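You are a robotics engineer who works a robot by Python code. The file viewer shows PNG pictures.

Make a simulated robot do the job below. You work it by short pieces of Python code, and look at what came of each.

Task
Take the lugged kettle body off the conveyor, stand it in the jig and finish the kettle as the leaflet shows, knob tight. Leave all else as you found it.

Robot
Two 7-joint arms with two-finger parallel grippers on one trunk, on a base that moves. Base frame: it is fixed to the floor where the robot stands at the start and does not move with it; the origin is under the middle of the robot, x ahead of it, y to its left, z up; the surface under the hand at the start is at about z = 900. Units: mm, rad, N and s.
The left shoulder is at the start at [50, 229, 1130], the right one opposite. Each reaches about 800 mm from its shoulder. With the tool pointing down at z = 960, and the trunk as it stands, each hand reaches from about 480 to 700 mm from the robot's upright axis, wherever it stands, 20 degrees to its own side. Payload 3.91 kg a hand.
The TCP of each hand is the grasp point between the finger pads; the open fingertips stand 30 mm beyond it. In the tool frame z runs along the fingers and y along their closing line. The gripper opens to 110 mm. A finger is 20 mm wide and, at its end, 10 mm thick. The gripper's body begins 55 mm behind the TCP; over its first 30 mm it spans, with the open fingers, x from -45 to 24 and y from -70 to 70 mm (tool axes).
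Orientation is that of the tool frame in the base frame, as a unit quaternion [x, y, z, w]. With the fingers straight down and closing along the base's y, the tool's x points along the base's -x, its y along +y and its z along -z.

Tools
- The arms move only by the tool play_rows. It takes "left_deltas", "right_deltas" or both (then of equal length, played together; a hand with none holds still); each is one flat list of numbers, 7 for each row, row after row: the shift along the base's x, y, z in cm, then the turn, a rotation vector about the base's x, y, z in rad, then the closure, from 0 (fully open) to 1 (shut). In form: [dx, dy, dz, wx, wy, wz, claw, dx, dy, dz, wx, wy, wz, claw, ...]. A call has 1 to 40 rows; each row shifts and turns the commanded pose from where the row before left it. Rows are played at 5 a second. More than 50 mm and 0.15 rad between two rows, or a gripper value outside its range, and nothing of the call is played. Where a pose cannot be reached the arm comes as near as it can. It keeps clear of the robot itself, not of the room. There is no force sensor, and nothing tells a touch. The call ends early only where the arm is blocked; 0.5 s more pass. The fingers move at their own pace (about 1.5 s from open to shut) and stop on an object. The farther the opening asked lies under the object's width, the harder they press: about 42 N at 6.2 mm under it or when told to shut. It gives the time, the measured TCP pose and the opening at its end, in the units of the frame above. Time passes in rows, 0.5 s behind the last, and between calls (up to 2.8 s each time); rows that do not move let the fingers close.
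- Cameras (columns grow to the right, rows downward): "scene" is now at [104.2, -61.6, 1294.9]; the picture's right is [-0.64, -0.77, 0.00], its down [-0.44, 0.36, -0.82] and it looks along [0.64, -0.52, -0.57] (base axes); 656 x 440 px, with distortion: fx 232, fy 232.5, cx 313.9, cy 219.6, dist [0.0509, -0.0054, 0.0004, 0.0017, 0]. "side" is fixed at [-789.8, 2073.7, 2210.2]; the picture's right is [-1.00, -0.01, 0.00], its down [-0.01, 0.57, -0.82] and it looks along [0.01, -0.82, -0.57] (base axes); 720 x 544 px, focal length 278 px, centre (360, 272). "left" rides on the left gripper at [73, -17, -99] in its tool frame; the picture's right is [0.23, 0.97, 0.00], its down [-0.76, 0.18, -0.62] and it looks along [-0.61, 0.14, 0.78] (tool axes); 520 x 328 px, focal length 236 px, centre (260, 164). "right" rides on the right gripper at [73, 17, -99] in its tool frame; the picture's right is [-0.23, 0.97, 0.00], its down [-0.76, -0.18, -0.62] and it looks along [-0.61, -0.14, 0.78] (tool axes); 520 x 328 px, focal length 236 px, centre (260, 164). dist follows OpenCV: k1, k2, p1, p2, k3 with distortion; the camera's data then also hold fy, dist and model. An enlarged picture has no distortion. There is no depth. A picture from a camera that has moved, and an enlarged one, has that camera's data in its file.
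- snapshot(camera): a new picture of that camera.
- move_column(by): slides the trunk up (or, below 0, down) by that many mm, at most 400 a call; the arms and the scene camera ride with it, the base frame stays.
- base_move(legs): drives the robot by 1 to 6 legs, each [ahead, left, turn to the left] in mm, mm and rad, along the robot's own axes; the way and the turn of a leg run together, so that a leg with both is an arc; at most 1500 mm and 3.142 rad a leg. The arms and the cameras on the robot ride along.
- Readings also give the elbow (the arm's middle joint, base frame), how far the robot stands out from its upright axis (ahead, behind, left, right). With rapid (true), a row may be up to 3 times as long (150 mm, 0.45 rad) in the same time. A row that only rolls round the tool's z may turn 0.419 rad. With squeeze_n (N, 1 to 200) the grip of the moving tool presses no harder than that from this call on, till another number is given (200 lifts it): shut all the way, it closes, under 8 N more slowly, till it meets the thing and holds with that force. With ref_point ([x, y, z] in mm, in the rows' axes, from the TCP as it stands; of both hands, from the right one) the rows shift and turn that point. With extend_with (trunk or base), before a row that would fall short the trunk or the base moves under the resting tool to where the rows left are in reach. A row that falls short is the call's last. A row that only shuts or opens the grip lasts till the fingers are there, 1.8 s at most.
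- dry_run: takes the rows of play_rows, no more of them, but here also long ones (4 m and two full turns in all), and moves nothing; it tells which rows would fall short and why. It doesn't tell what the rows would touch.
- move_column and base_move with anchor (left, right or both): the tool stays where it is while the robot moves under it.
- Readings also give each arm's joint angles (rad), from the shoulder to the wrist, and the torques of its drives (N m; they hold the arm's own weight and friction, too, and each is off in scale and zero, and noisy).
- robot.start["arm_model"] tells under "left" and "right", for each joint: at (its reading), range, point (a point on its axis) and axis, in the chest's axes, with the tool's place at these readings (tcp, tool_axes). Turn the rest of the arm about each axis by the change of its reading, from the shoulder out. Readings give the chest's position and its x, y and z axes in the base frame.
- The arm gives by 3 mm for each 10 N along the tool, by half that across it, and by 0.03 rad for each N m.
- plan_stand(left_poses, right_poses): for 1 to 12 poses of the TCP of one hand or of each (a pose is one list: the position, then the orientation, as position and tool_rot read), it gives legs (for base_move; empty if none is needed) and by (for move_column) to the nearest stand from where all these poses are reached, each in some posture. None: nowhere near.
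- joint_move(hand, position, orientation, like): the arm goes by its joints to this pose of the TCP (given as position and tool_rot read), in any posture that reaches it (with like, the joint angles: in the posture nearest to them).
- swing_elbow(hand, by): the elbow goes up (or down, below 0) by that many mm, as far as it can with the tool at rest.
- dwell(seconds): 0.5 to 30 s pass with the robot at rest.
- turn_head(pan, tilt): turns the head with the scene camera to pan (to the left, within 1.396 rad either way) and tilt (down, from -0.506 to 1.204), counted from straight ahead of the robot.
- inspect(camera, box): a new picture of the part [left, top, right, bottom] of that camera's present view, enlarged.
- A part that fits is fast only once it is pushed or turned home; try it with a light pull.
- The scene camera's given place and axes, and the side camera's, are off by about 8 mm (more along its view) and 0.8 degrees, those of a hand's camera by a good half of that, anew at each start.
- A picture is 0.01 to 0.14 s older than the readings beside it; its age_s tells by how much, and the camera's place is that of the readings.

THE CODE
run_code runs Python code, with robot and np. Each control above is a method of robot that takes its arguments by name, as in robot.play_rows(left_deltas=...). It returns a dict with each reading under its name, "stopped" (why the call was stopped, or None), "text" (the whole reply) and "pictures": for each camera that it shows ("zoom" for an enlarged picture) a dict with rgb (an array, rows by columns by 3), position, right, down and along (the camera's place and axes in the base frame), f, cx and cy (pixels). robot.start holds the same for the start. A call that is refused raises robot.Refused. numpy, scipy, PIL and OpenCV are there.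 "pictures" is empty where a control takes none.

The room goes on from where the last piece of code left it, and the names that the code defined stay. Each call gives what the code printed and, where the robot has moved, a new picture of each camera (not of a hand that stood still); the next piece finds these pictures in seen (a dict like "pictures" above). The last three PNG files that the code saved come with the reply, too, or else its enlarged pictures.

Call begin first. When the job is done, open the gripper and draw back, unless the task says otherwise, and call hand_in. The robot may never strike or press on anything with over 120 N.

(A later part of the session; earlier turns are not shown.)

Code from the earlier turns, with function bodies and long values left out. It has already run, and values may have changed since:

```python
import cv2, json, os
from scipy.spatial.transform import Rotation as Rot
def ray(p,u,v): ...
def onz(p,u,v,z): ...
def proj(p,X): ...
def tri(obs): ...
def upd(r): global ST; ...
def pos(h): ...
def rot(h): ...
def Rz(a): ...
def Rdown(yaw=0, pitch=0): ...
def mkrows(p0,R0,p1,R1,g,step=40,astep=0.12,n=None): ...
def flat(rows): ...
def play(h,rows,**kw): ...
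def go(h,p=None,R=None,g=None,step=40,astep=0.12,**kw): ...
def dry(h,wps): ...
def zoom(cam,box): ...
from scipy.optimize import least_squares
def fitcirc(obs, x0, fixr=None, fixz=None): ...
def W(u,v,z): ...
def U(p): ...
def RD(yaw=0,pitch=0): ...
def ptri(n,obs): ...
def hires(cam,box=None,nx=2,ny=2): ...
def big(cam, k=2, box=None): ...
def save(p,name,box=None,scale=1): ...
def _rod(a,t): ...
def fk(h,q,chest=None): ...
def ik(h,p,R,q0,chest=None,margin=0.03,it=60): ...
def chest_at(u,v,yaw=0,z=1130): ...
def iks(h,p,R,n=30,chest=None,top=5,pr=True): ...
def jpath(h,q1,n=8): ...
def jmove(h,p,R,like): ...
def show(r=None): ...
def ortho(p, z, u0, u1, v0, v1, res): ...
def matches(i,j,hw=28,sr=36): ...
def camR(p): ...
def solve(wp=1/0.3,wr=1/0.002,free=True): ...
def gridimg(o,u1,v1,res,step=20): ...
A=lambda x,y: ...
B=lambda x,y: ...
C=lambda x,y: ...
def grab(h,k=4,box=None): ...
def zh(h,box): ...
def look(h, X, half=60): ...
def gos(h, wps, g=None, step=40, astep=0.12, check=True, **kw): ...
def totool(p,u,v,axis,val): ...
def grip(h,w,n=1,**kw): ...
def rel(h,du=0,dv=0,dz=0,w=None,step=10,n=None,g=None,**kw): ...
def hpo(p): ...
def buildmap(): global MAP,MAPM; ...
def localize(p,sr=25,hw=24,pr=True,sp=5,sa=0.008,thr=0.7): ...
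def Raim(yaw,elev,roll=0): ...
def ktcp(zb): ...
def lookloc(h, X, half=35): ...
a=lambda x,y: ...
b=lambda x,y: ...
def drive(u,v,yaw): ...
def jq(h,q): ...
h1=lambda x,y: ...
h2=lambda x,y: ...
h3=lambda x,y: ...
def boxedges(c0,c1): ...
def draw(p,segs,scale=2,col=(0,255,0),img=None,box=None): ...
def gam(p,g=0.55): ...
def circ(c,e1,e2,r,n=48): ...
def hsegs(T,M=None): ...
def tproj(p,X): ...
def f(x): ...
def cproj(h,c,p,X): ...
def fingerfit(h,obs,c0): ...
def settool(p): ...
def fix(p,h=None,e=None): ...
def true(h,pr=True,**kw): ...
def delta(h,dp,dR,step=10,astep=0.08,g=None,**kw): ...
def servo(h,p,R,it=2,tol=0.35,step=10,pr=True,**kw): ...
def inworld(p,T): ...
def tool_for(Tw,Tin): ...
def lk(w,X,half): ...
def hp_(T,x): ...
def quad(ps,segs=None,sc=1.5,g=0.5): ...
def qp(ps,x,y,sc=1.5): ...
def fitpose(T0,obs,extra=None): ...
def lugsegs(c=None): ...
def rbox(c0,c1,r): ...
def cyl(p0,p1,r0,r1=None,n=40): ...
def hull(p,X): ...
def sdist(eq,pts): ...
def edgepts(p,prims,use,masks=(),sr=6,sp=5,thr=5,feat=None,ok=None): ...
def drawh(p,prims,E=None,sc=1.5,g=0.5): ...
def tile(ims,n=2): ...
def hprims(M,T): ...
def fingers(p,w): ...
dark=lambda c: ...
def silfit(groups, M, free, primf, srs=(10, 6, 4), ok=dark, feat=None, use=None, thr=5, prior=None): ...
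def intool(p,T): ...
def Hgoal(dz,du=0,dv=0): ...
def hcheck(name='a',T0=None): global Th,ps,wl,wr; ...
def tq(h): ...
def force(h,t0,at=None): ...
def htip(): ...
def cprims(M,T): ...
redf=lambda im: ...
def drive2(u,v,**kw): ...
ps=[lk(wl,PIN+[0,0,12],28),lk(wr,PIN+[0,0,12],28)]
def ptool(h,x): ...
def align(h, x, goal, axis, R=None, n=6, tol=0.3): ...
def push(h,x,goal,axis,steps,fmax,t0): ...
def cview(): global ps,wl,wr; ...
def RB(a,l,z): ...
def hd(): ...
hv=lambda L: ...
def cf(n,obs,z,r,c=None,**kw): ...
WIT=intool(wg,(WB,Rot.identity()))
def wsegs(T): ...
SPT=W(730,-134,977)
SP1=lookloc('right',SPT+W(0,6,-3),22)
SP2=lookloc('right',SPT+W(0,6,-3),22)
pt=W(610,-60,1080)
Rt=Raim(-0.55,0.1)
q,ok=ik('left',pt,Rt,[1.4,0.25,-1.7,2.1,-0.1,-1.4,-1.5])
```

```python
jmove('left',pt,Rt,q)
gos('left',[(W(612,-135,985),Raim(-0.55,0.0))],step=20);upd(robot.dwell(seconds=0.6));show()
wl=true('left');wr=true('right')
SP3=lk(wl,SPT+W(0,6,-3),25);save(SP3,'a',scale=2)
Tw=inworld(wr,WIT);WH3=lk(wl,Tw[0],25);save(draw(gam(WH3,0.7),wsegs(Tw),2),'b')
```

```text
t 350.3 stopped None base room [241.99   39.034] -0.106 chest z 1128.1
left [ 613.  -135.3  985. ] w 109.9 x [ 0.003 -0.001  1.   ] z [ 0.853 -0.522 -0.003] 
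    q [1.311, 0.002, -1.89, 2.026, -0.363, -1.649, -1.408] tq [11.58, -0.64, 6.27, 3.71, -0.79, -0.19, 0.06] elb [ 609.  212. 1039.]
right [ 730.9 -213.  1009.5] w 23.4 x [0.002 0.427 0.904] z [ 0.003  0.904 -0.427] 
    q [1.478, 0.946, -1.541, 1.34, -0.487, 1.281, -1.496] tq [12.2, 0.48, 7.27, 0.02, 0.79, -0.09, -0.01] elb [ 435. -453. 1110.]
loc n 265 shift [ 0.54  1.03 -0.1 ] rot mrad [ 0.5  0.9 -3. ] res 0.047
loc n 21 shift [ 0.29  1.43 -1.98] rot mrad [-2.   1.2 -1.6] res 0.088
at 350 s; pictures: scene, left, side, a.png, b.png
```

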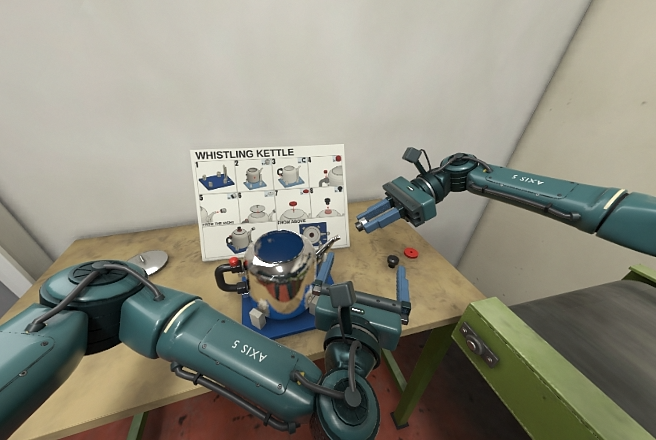

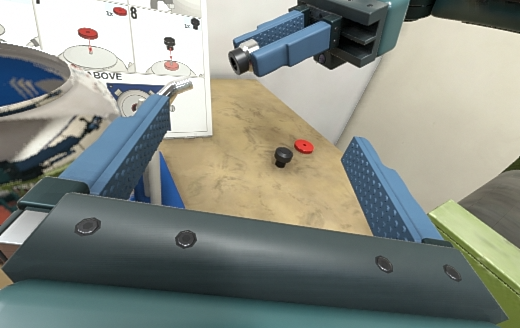

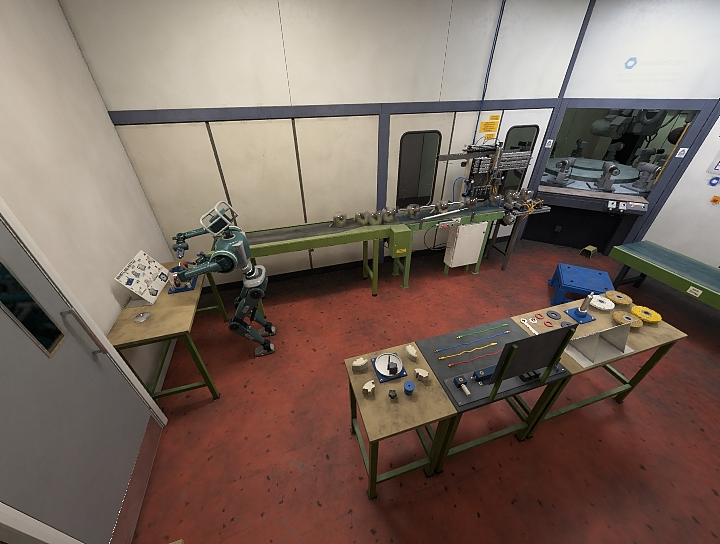

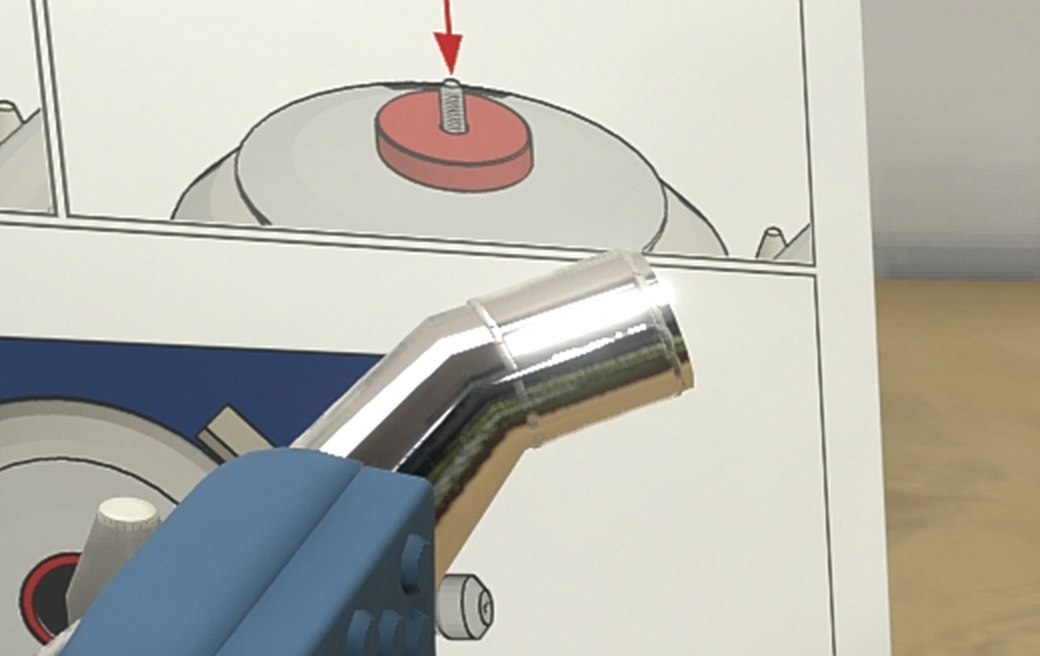

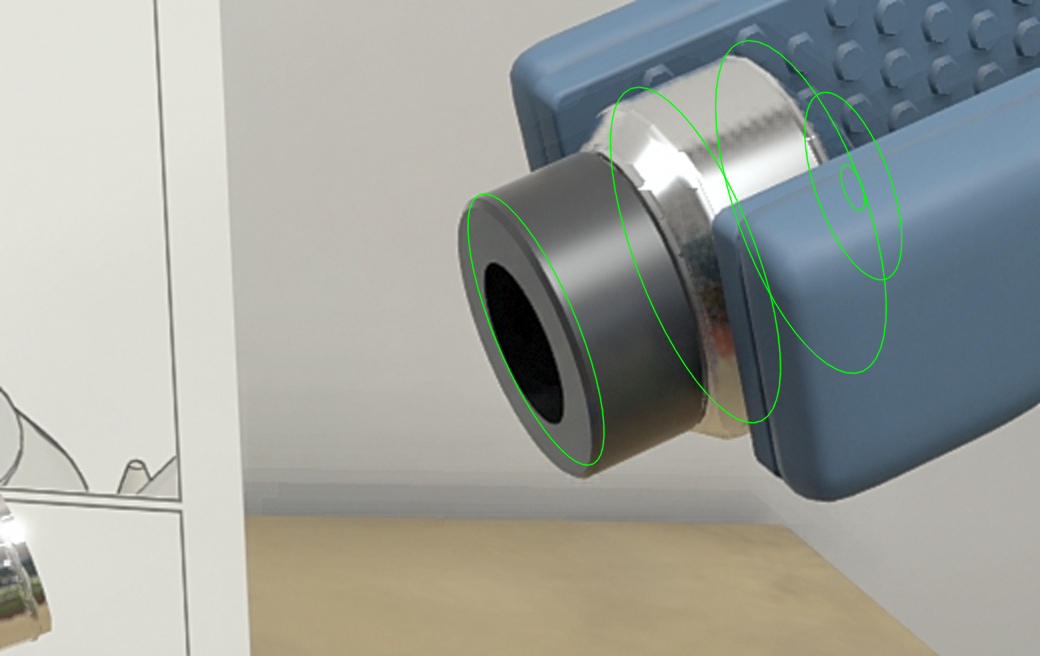

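```python
def linedist(p,u,v,P,d):
    o,r_=ray(p,u,v);n=np.cross(r_,d);return abs((P-o)@n)/np.linalg.norm(n)
def circres(p,u,v,P,d,r):
    e1=np.cross(d,[0.3,0.5,0.81]);e1/=np.linalg.norm(e1);C=circ(P,e1,np.cross(d,e1),r,720);q=proj(p,C);i=np.linalg.norm(q[:-1]-[u,v],axis=1).argmin();t=q[i+1]-q[i];t/=np.linalg.norm(t)
    return (t[0]*(v-q[i,1])-t[1]*(u-q[i,0]))*((P-p['position'])@p['along'])/p['f']
def ptres(p,u,v,P): return (proj(p,P)[0]-[u,v])*((P-p['position'])@p['along'])/p['f']
def sd(x): return W(np.sin(x[0])*np.cos(x[1]),-np.cos(x[0])*np.cos(x[1]),np.sin(x[1]))
def f(x):
    E=W(*x[:3]);d=sd(x[3:5]);r=[]
    for p,L in((SP1,[(443,305),(477,462),(584,270),(621,425)]),(SP3,[(480,299),(608,251),(548,443),(674,397)])):
        r+=[linedist(p,u/2,v/2,E,d)-x[5] for u,v in L]
    r+=list(ptres(SP1,557/2,470/2,E))+list(ptres(SP3,667/2,319/2,E))+list(0.3*ptres(SP2,536/2,424/2,E))
    return r+[x[3]*3]
s=least_squares(f,[730,-134,977,0,0.44,6]);print(s.x,np.round(s.fun,2))
SPE=W(*s.x[:3]);SPD=sd(s.x[3:5]);SPR=s.x[5]
print('ring',(tri([(SP1,512/2,283/2),(SP3,505/2,373/2)])[0]-SPE)@SPD, 'SP2 res',ptres(SP2,536/2,424/2,SPE))
for n,(u,v),X in (('near',(341,327),W(712.45,-101.53,951.5)),('far',(758,232),W(747.37,-101.75,951.2))): print(n,ptres(SP2,u/2,v/2,X))
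def ssegs(): 
    e1=W(1,0,0);e1=e1-(e1@SPD)*SPD;e2=np.cross(SPD,e1);return [circ(SPE-SPD*k,e1,e2,SPR) for k in(0,14)]
save(tile([draw(p,ssegs(),1.5) for p in(SP1,SP2,SP3)]),'a')
print('bore', (np.linalg.norm(np.array([493,263])-[557,423])/2/2)*((Tw[0]-WH3['position'])@WH3['along'])/WH3['f'], ptres(WH3,524/2,343/2,Tw[0]))
```

```text
[ 730.582 -137.737  975.294    0.005    0.357    5.407] [-0.26 -0.03 -0.25 -0.08  0.08  0.31  0.11  0.13 -0.07  0.12 -0.15 -0.1   0.07  0.01  0.01]
ring -12.852098975764582 SP2 res [0.229 0.028]
near [0.154 0.07 ]
far [0.213 0.343]
bore 6.502670668996248 [ 0.867 -0.769]
at 350 s; pictures: a.png
```

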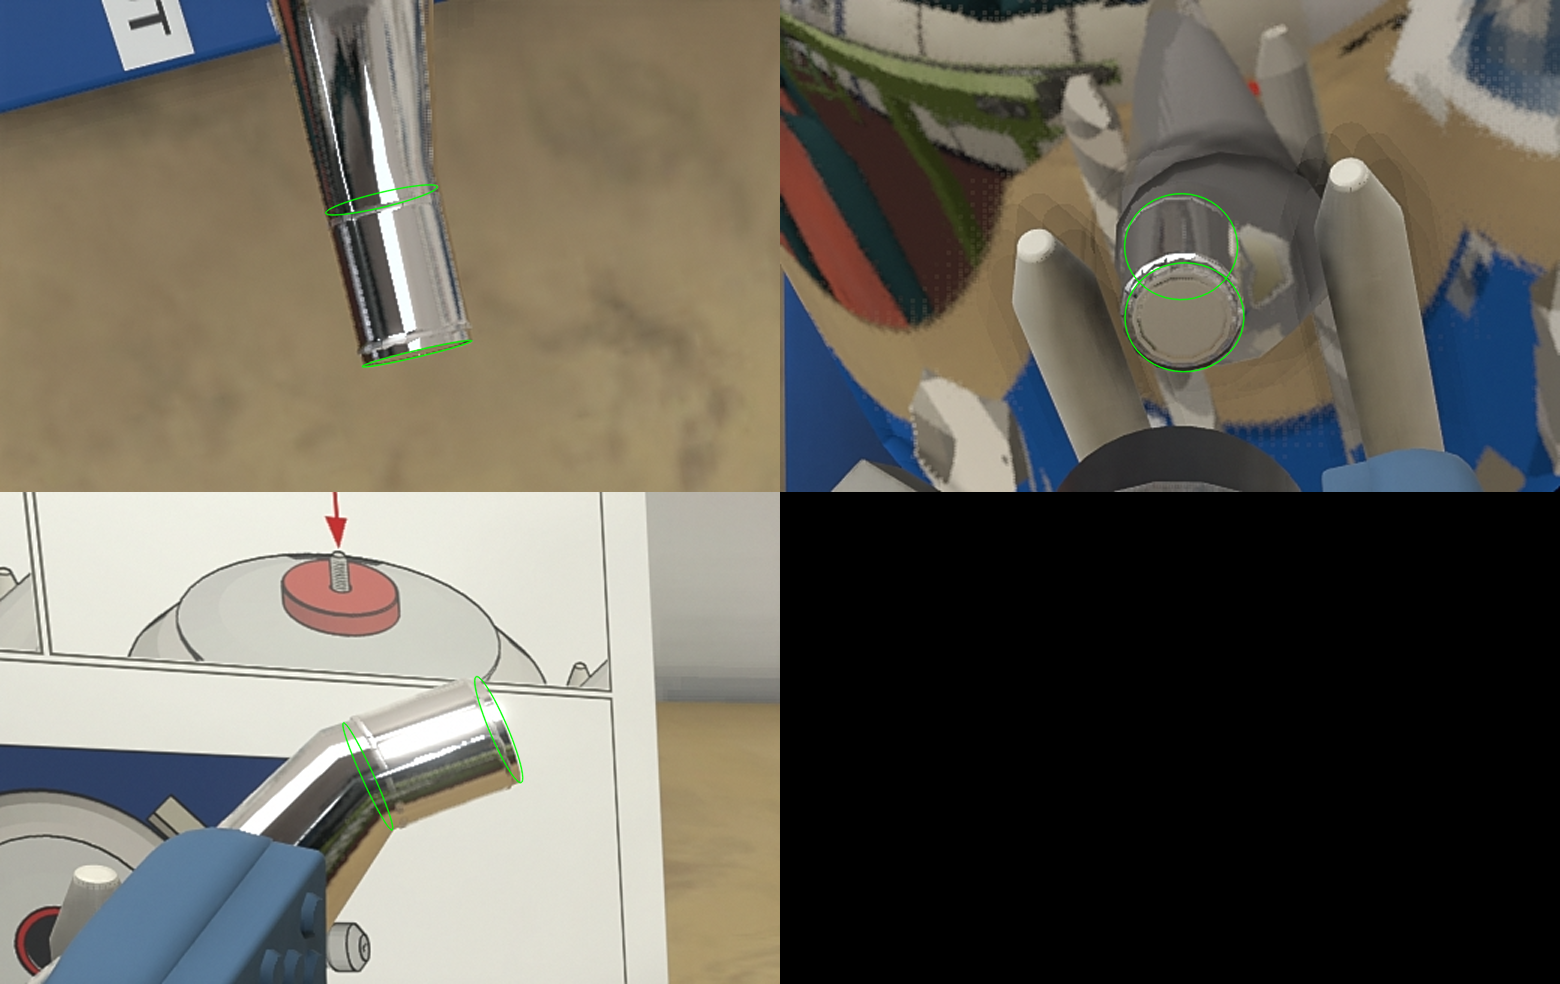

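```python
def wgoalR(Tin,R0):
    ax=R0.apply(Tin[1].apply([0,0,1]));c=np.cross(ax,SPD);return Rot.from_rotvec(c/np.linalg.norm(c)*np.arcsin(np.linalg.norm(c)))*R0
Rg=wgoalR(WIT,Raim(np.pi/2,0.357))
gos('right',[(SPE+SPD*20-Rg.apply(WIT[0]),Rg)],step=10);upd(robot.dwell(seconds=0.5))
align('right',WIT[0],SPE+SPD*6,-SPD,Rg,n=3,tol=0.5)
WM=dict(r=10.5,h=10.)
def wprims(M,T):
    P=[np.vstack([cyl([0,0,0.7],[0,0,M['h']],M['r']),cyl([0,0,0],[0,0,5],M['r']-.7)])];K=[cyl([0,0,11],[0,0,24],12.5)]
    return [T[1].apply(X)+T[0] for X in P],[T[1].apply(X)+T[0] for X in K]
def wview(name='a'):
    global wl,wr,ps,Tw
    wl=true('left');wr=true('right');Tw=inworld(wr,WIT)
    ps=[lk(wr,Tw[0]+SPD*8,24),lk(wl,Tw[0]+SPD*3,25)]
    save(tile([draw(gam(p,0.7),wsegs(Tw)+ssegs(),2) for p in ps],1),name)
wview()
```

```text
lat [0.25 0.8  2.15] ax 12.44 rot 10.4
 lat [-0.    0.1   0.27] ax 0.2 rot 3.9
loc n 264 shift [ 0.52  0.96 -0.16] rot mrad [ 0.7  0.9 -2.8] res 0.043
loc n 24 shift [ 0.41  1.68 -2.94] rot mrad [ 2.9 -0.4  0.4] res 0.053
at 353 s; pictures: scene, right, side, a.png
```

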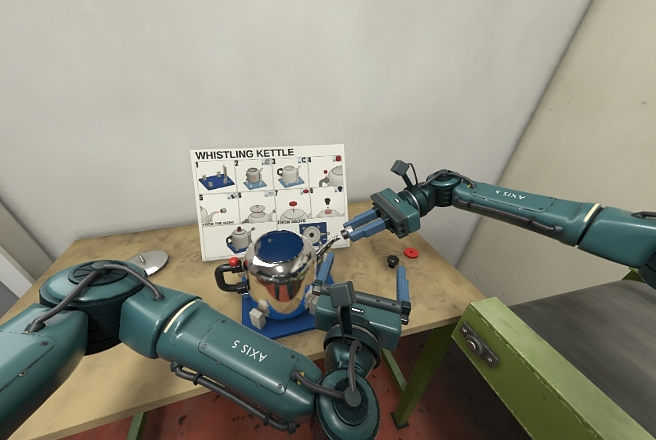

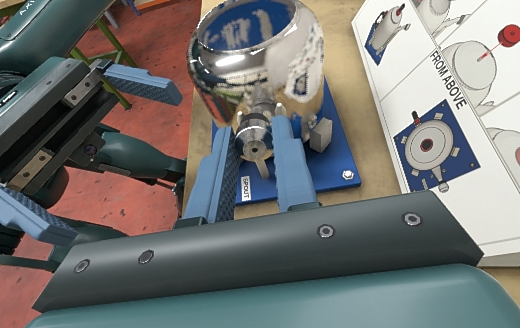

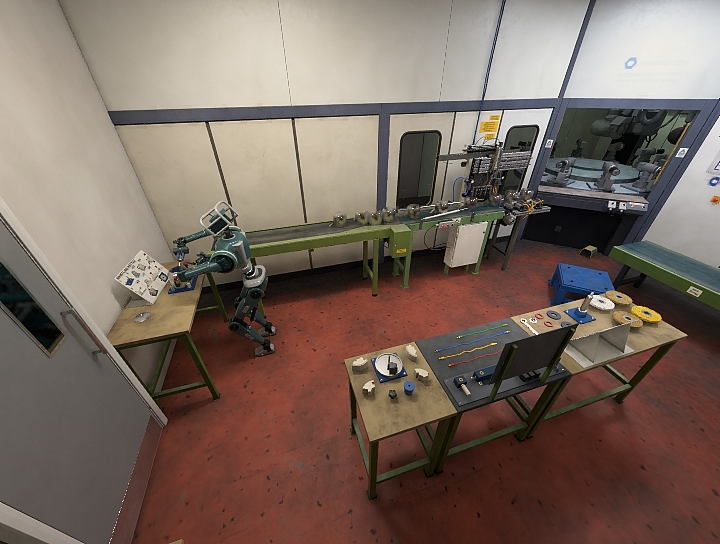

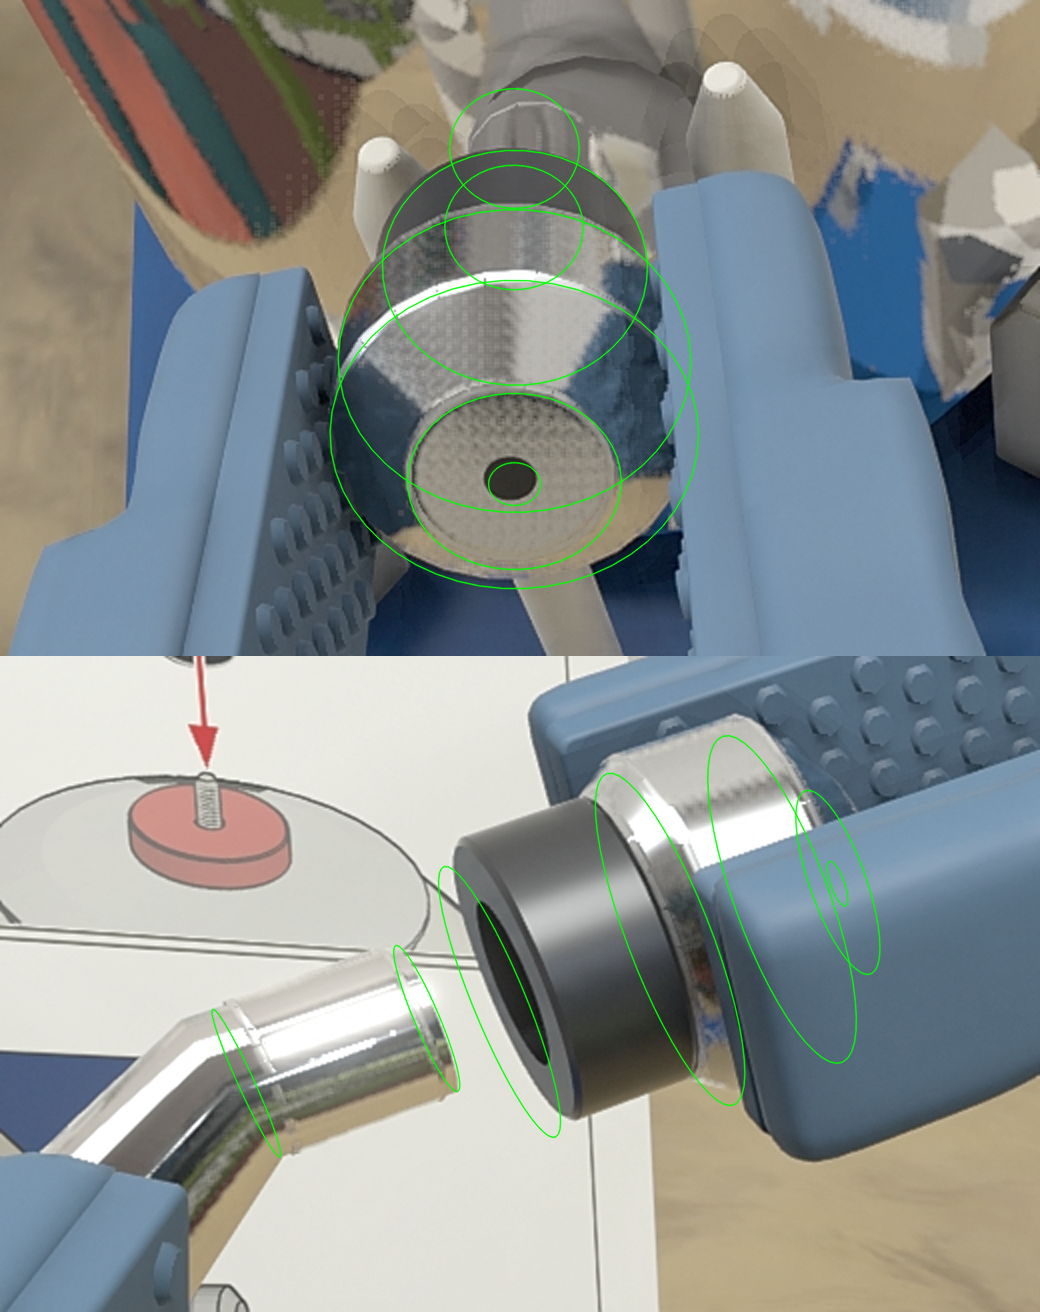

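```python
SPU=np.cross(SPD,W(1,0,0));SPU*=np.sign(SPU[2]);print(U(SPU))
delta('right',W(1.3,0,0)-0.6*SPU-4*SPD,Rot.identity(),step=2);upd(robot.dwell(seconds=0.5))
def tipc(p,X):
    # centroid of a post's white end face near the predicted place
    c=proj(p,X)[0];R_=int(3.2*p['f']/((X-p['position'])@p['along']));x0,y0=int(c[0])-R_,int(c[1])-R_
    g=p['rgb'][max(y0,0):y0+2*R_,max(x0,0):x0+2*R_].astype(float).mean(2);m=(g>np.percentile(g,97)-14).astype(np.uint8)
    n,l,st,ce=cv2.connectedComponentsWithStats(cv2.morphologyEx(m,cv2.MORPH_OPEN,np.ones((3,3),np.uint8)));k=1+st[1:,4].argmax()
    return ce[k]+[max(x0,0)+.5,max(y0,0)+.5]
POSTS=[W(712.45,-101.53,951.5),W(747.37,-101.75,951.2)]
def wmeas(name='a'):
    global wl,wr,ps,Tw
    wl=true('left',pr=False);wr=true('right',pr=False,sp=1.0,sa=0.002);Tw=inworld(wr,WIT)
    ps=[lk(wr,Tw[0]-SPD*5,30),lk(wl,Tw[0]+SPD*3,25)]
    e=np.mean([ptres(ps[0],*tipc(ps[0],X),X) for X in POSTS],0);print(' post residual',e.round(2))
    ps[0]['position']=ps[0]['position']+e[0]*ps[0]['right']+e[1]*ps[0]['down'];ps[0]['tcp']=ps[0]['tcp']+e[0]*ps[0]['right']+e[1]*ps[0]['down']
    Tw=inworld(ps[0],WIT)
    _,T2,E=silfit([[Tw,ps,[cyl(SPE,SPE-SPD*16,6)]]],WM,[],wprims,srs=(12,6,4),prior=np.r_[.3,.3,.3,6,6,6],ok=lambda c:c.max()<130)
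    T=T2[0];d=T[0]-SPE
    print(' whistle: u %.2f up %.2f gap %.2f'%(d@W(1,0,0),d@SPU,d@SPD),'axis err',U(T[1].apply([0,0,1])-SPD).round(3))
    save(tile([draw(p,ssegs(),2,img=drawh(p,wprims(WM,T)[0],e_,2,0.7)) for p,e_ in zip(ps,E[0])],1),name);return d
d=wmeas()
```

```text
[0.    0.349 0.937]
 post residual [-0.3   0.06]
n 63 median 0.046 {}
 whistle: u -0.15 up 1.27 gap 2.80 axis err [0.    0.001 0.001]
at 355 s; pictures: scene, right, side, a.png
```

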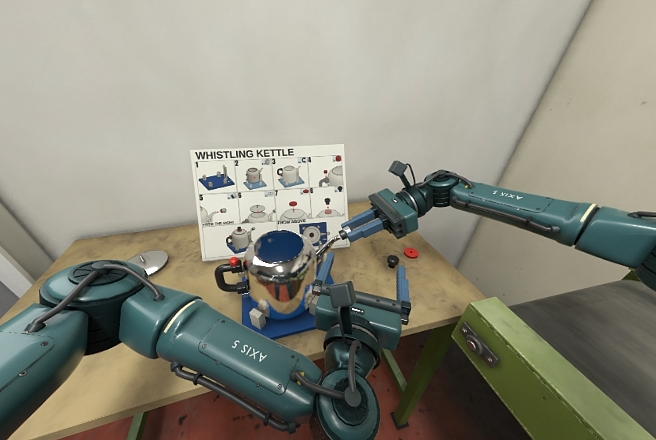

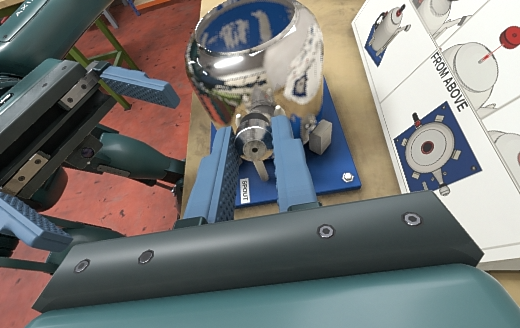

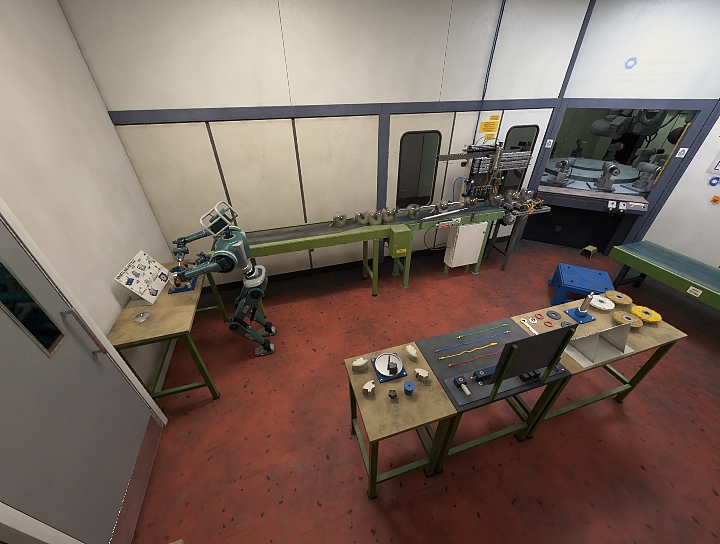

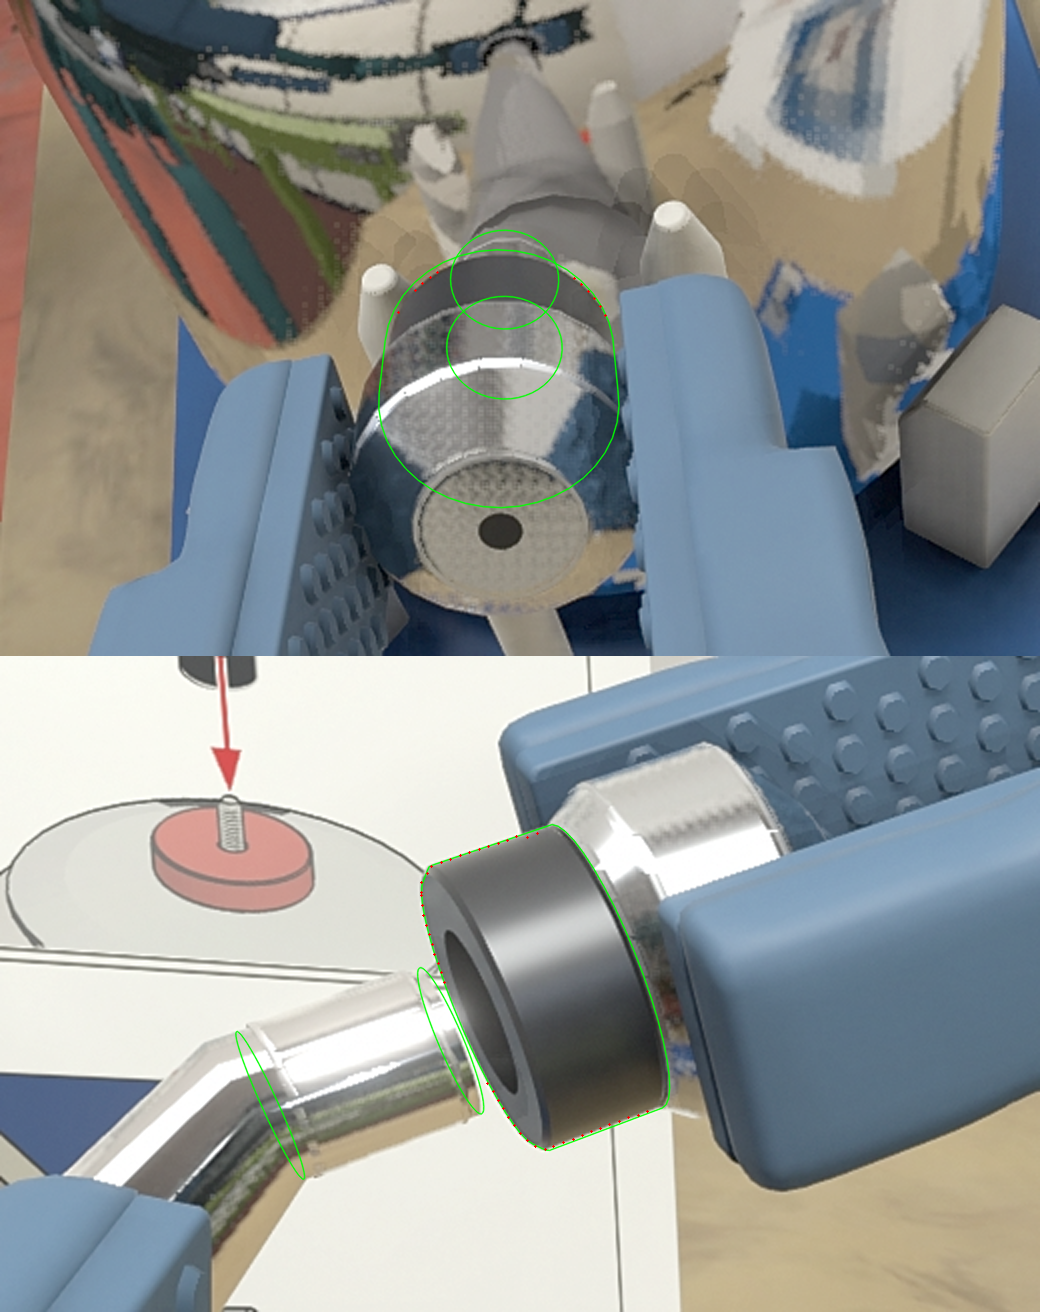

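```python
for k in range(4):
    eu,ez=d@W(1,0,0),d@SPU
    if max(abs(eu),abs(ez))<0.4: break
    delta('right',-0.6*eu*W(1,0,0)-0.6*ez*SPU-0.3*SPD,Rot.identity(),step=2);upd(robot.dwell(seconds=0.5));d=wmeas()
t0_=np.mean([upd(robot.dwell(seconds=0.5))['right_joint torques'] for i in range(3)],0)
if max(abs(d@W(1,0,0)),abs(d@SPU))<0.5:
    c=0
    for i in range(10):
        delta('right',-1.5*SPD,Rot.identity(),step=1.5);c+=1.5;F=force('right',t0_,SPE);print(c,F.round(1),round(F@U(SPD),1))
        if F@U(SPD)>4: break
    d=wmeas()
```

```text
post residual [0.14 0.18]
n 58 median 0.053 {}
 whistle: u 1.27 up 0.03 gap 2.73 axis err [0.    0.001 0.002]
 post residual [-0.23  0.19]
n 59 median 0.045 {}
 whistle: u 0.29 up 0.04 gap 2.67 axis err [-0.001  0.     0.001]
1.5 [-0.3 -0.2  0.2] 0.3
3.0 [-0.1 -0.2  0.3] 0.3
4.5 [0.1 0.7 0.2] -0.6
6.0 [-0.3 -0.8  0.3] 0.9
7.5 [ 0.1 -0.2  0.3] 0.3
9.0 [-0.2 -0.6  0.2] 0.6
10.5 [-0.2 -0.8 -0. ] 0.7
12.0 [-0.2 -0.6 -0.5] 0.4
13.5 [ 0.6 -0.1  0.1] 0.1
15.0 [-0.4 -1.3  0.6] 1.4
 post residual [-0.28  0.05]
n 59 median 0.053 {}
 whistle: u -0.28 up 0.36 gap -9.63 axis err [0.002 0.001 0.002]
at 363 s; pictures: scene, right, side, a.png
```

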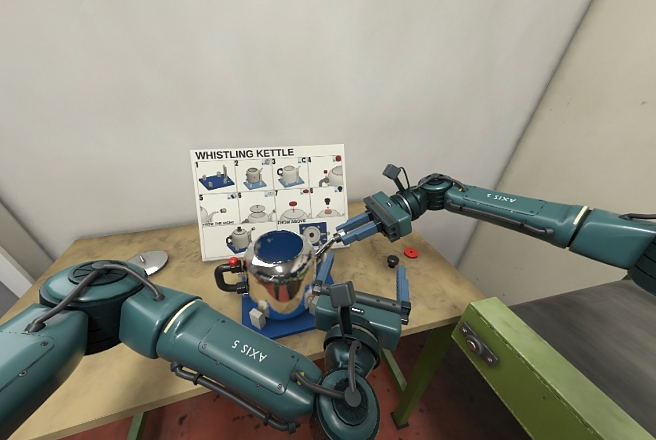

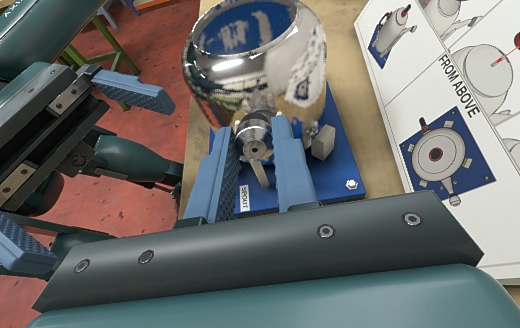

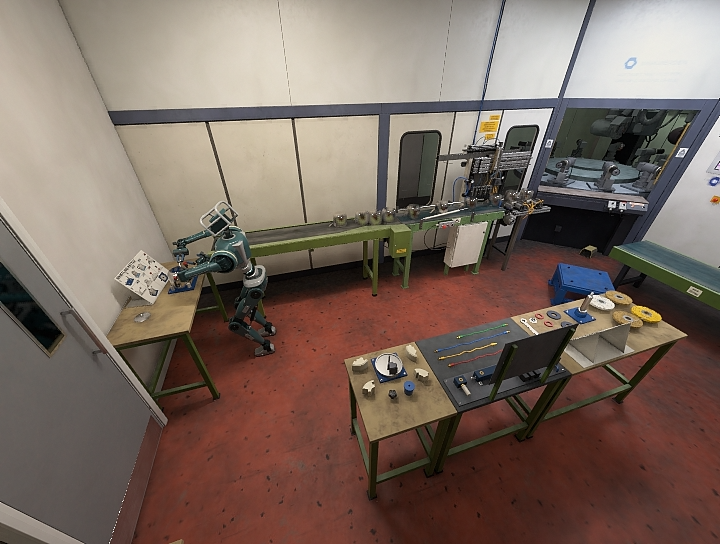

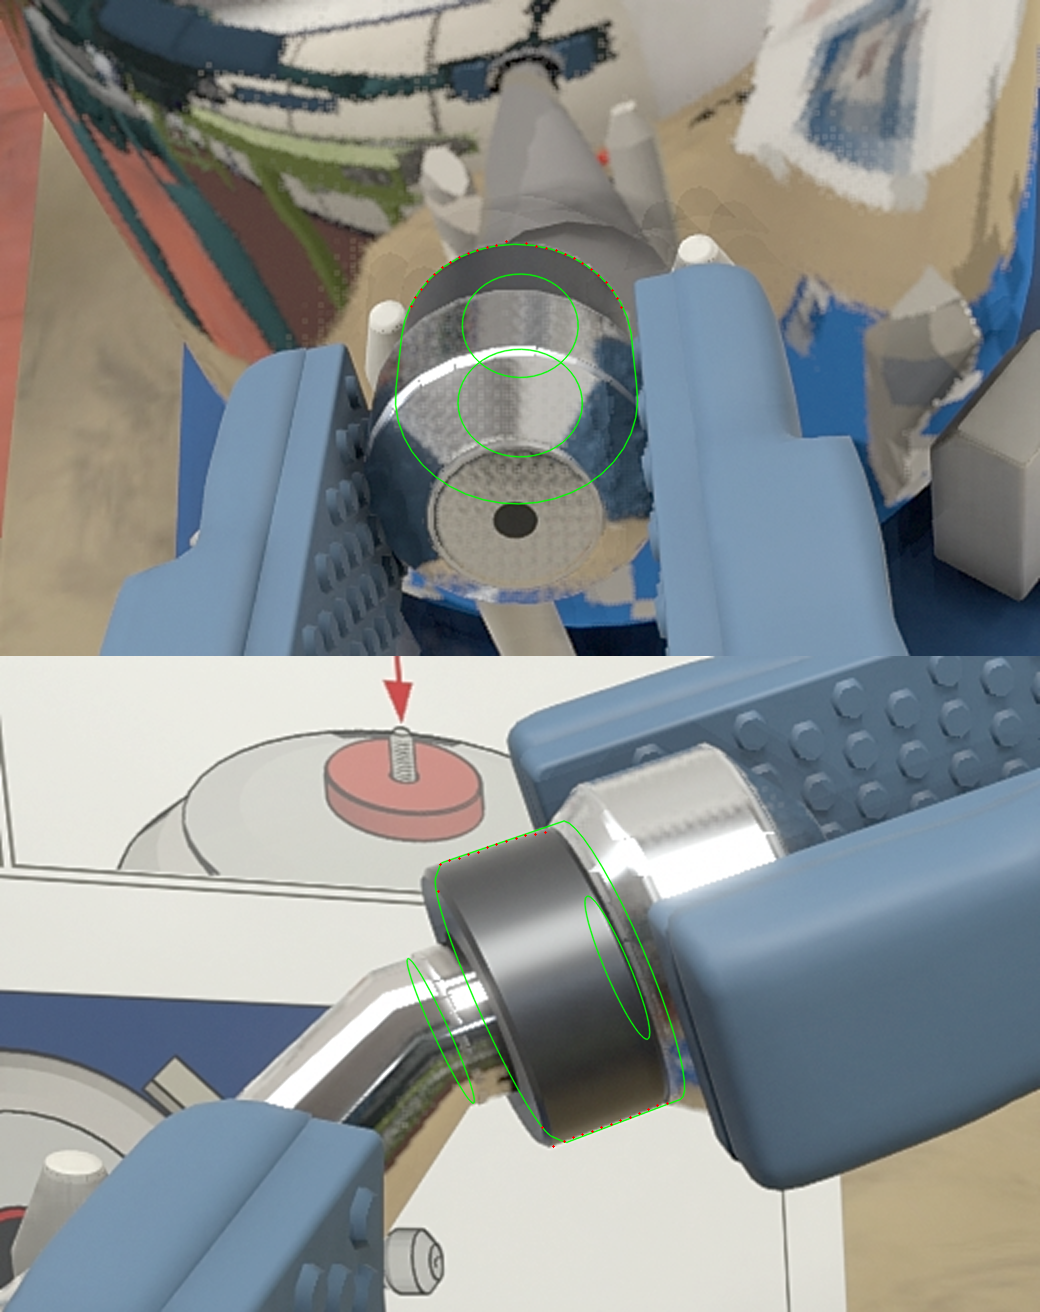

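```python
def lview(box=[130,50,260,132]):
    return zh('left',box)
ims=[lview()['rgb']]
for i in range(4):
    delta('right',-1.2*SPD,Rot.identity(),step=1.5);c+=1.2;F=force('right',t0_,SPE);print(round(c,1),F.round(1),round(F@U(SPD),1));ims.append(lview()['rgb'])
    if F@U(SPD)>7: break
save(tile(ims,2),'a',scale=1.4)
```

```text
16.2 [-0.2 -1.5  1.2] 1.8
17.4 [ 0.5 -2.4  2.2] 3.0
18.6 [ 0.4 -4.   2.7] 4.7
19.8 [-0.5 -7.5  5. ] 8.8
at 365 s; pictures: scene, left, side, a.png
```

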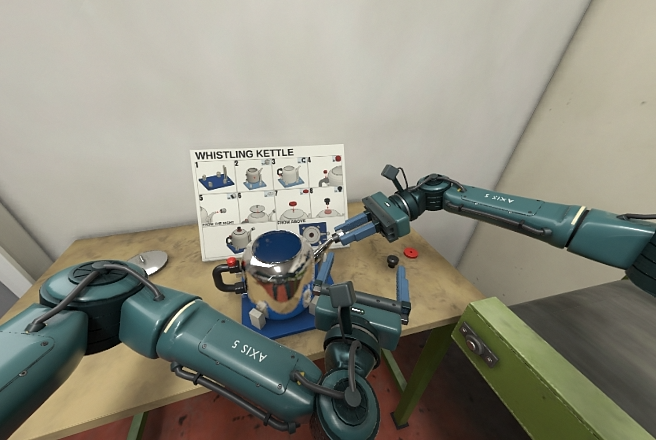

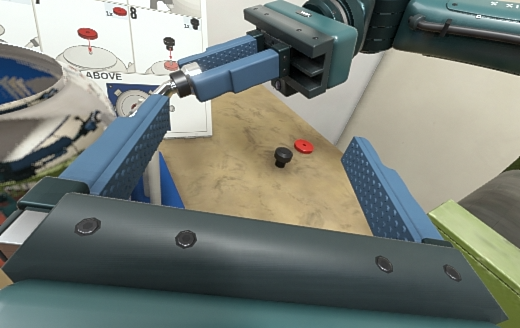

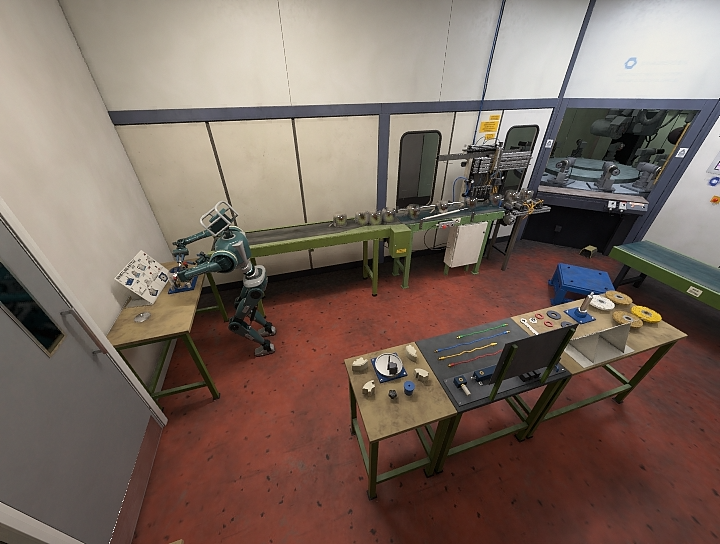

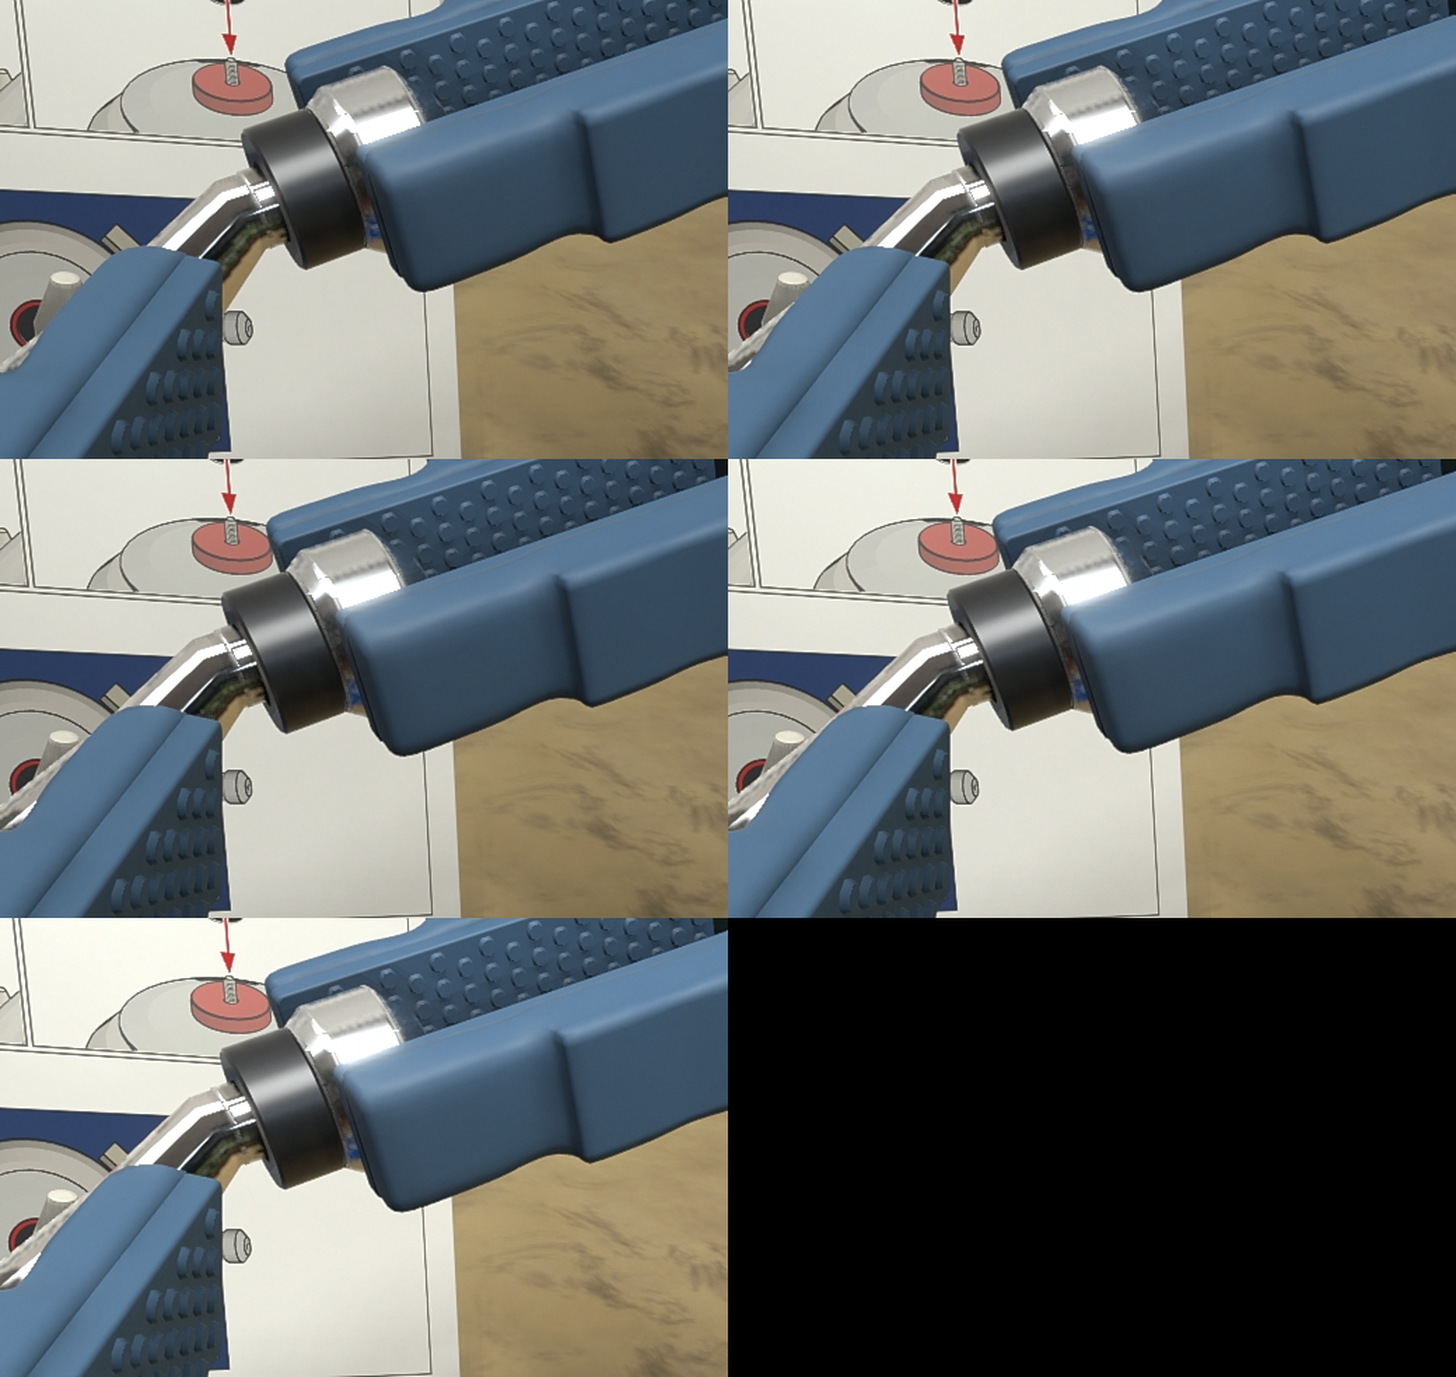

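```python
ims=[]
for i in range(3):
    delta('right',-1.0*SPD,Rot.identity(),step=1.5);c+=1.0;F=force('right',t0_,SPE);print(round(c,1),F.round(1),round(F@U(SPD),1))
    if F@U(SPD)>12.5: break
ims.append(lview()['rgb'])
for i in range(9):
    delta('right',1.5*SPD,Rot.identity(),step=1.5);c-=1.5;F=force('right',t0_,SPE);print(round(c,1),F.round(1),round(F@U(SPD),1))
    if i in(2,5): ims.append(lview()['rgb'])
    if F@U(SPD)<-4: break
ims.append(lview()['rgb'])
save(tile(ims,2),'a',scale=1.4)
```

```text
20.8 [-1.1 -8.1  5.2] 9.4
21.8 [-0.1 -9.6  5.3] 10.8
22.8 [ -0.6 -11.6   6.5] 13.1
21.3 [ -0.  -10.3   5.3] 11.5
19.8 [-0.3 -6.1  4.1] 7.2
18.3 [ 0.9 -4.5  3.2] 5.4
16.8 [ 1.5 -3.   2.4] 3.6
15.3 [ 0.9 -0.3  1.5] 0.8
13.8 [1.1 0.9 0.7] -0.6
12.3 [1.1 1.6 0.3] -1.4
10.8 [ 0.1  1.3 -1.4] -1.7
9.3 [ 0.1  1.  -2.2] -1.7
at 369 s; pictures: scene, right, left, side, a.png
```

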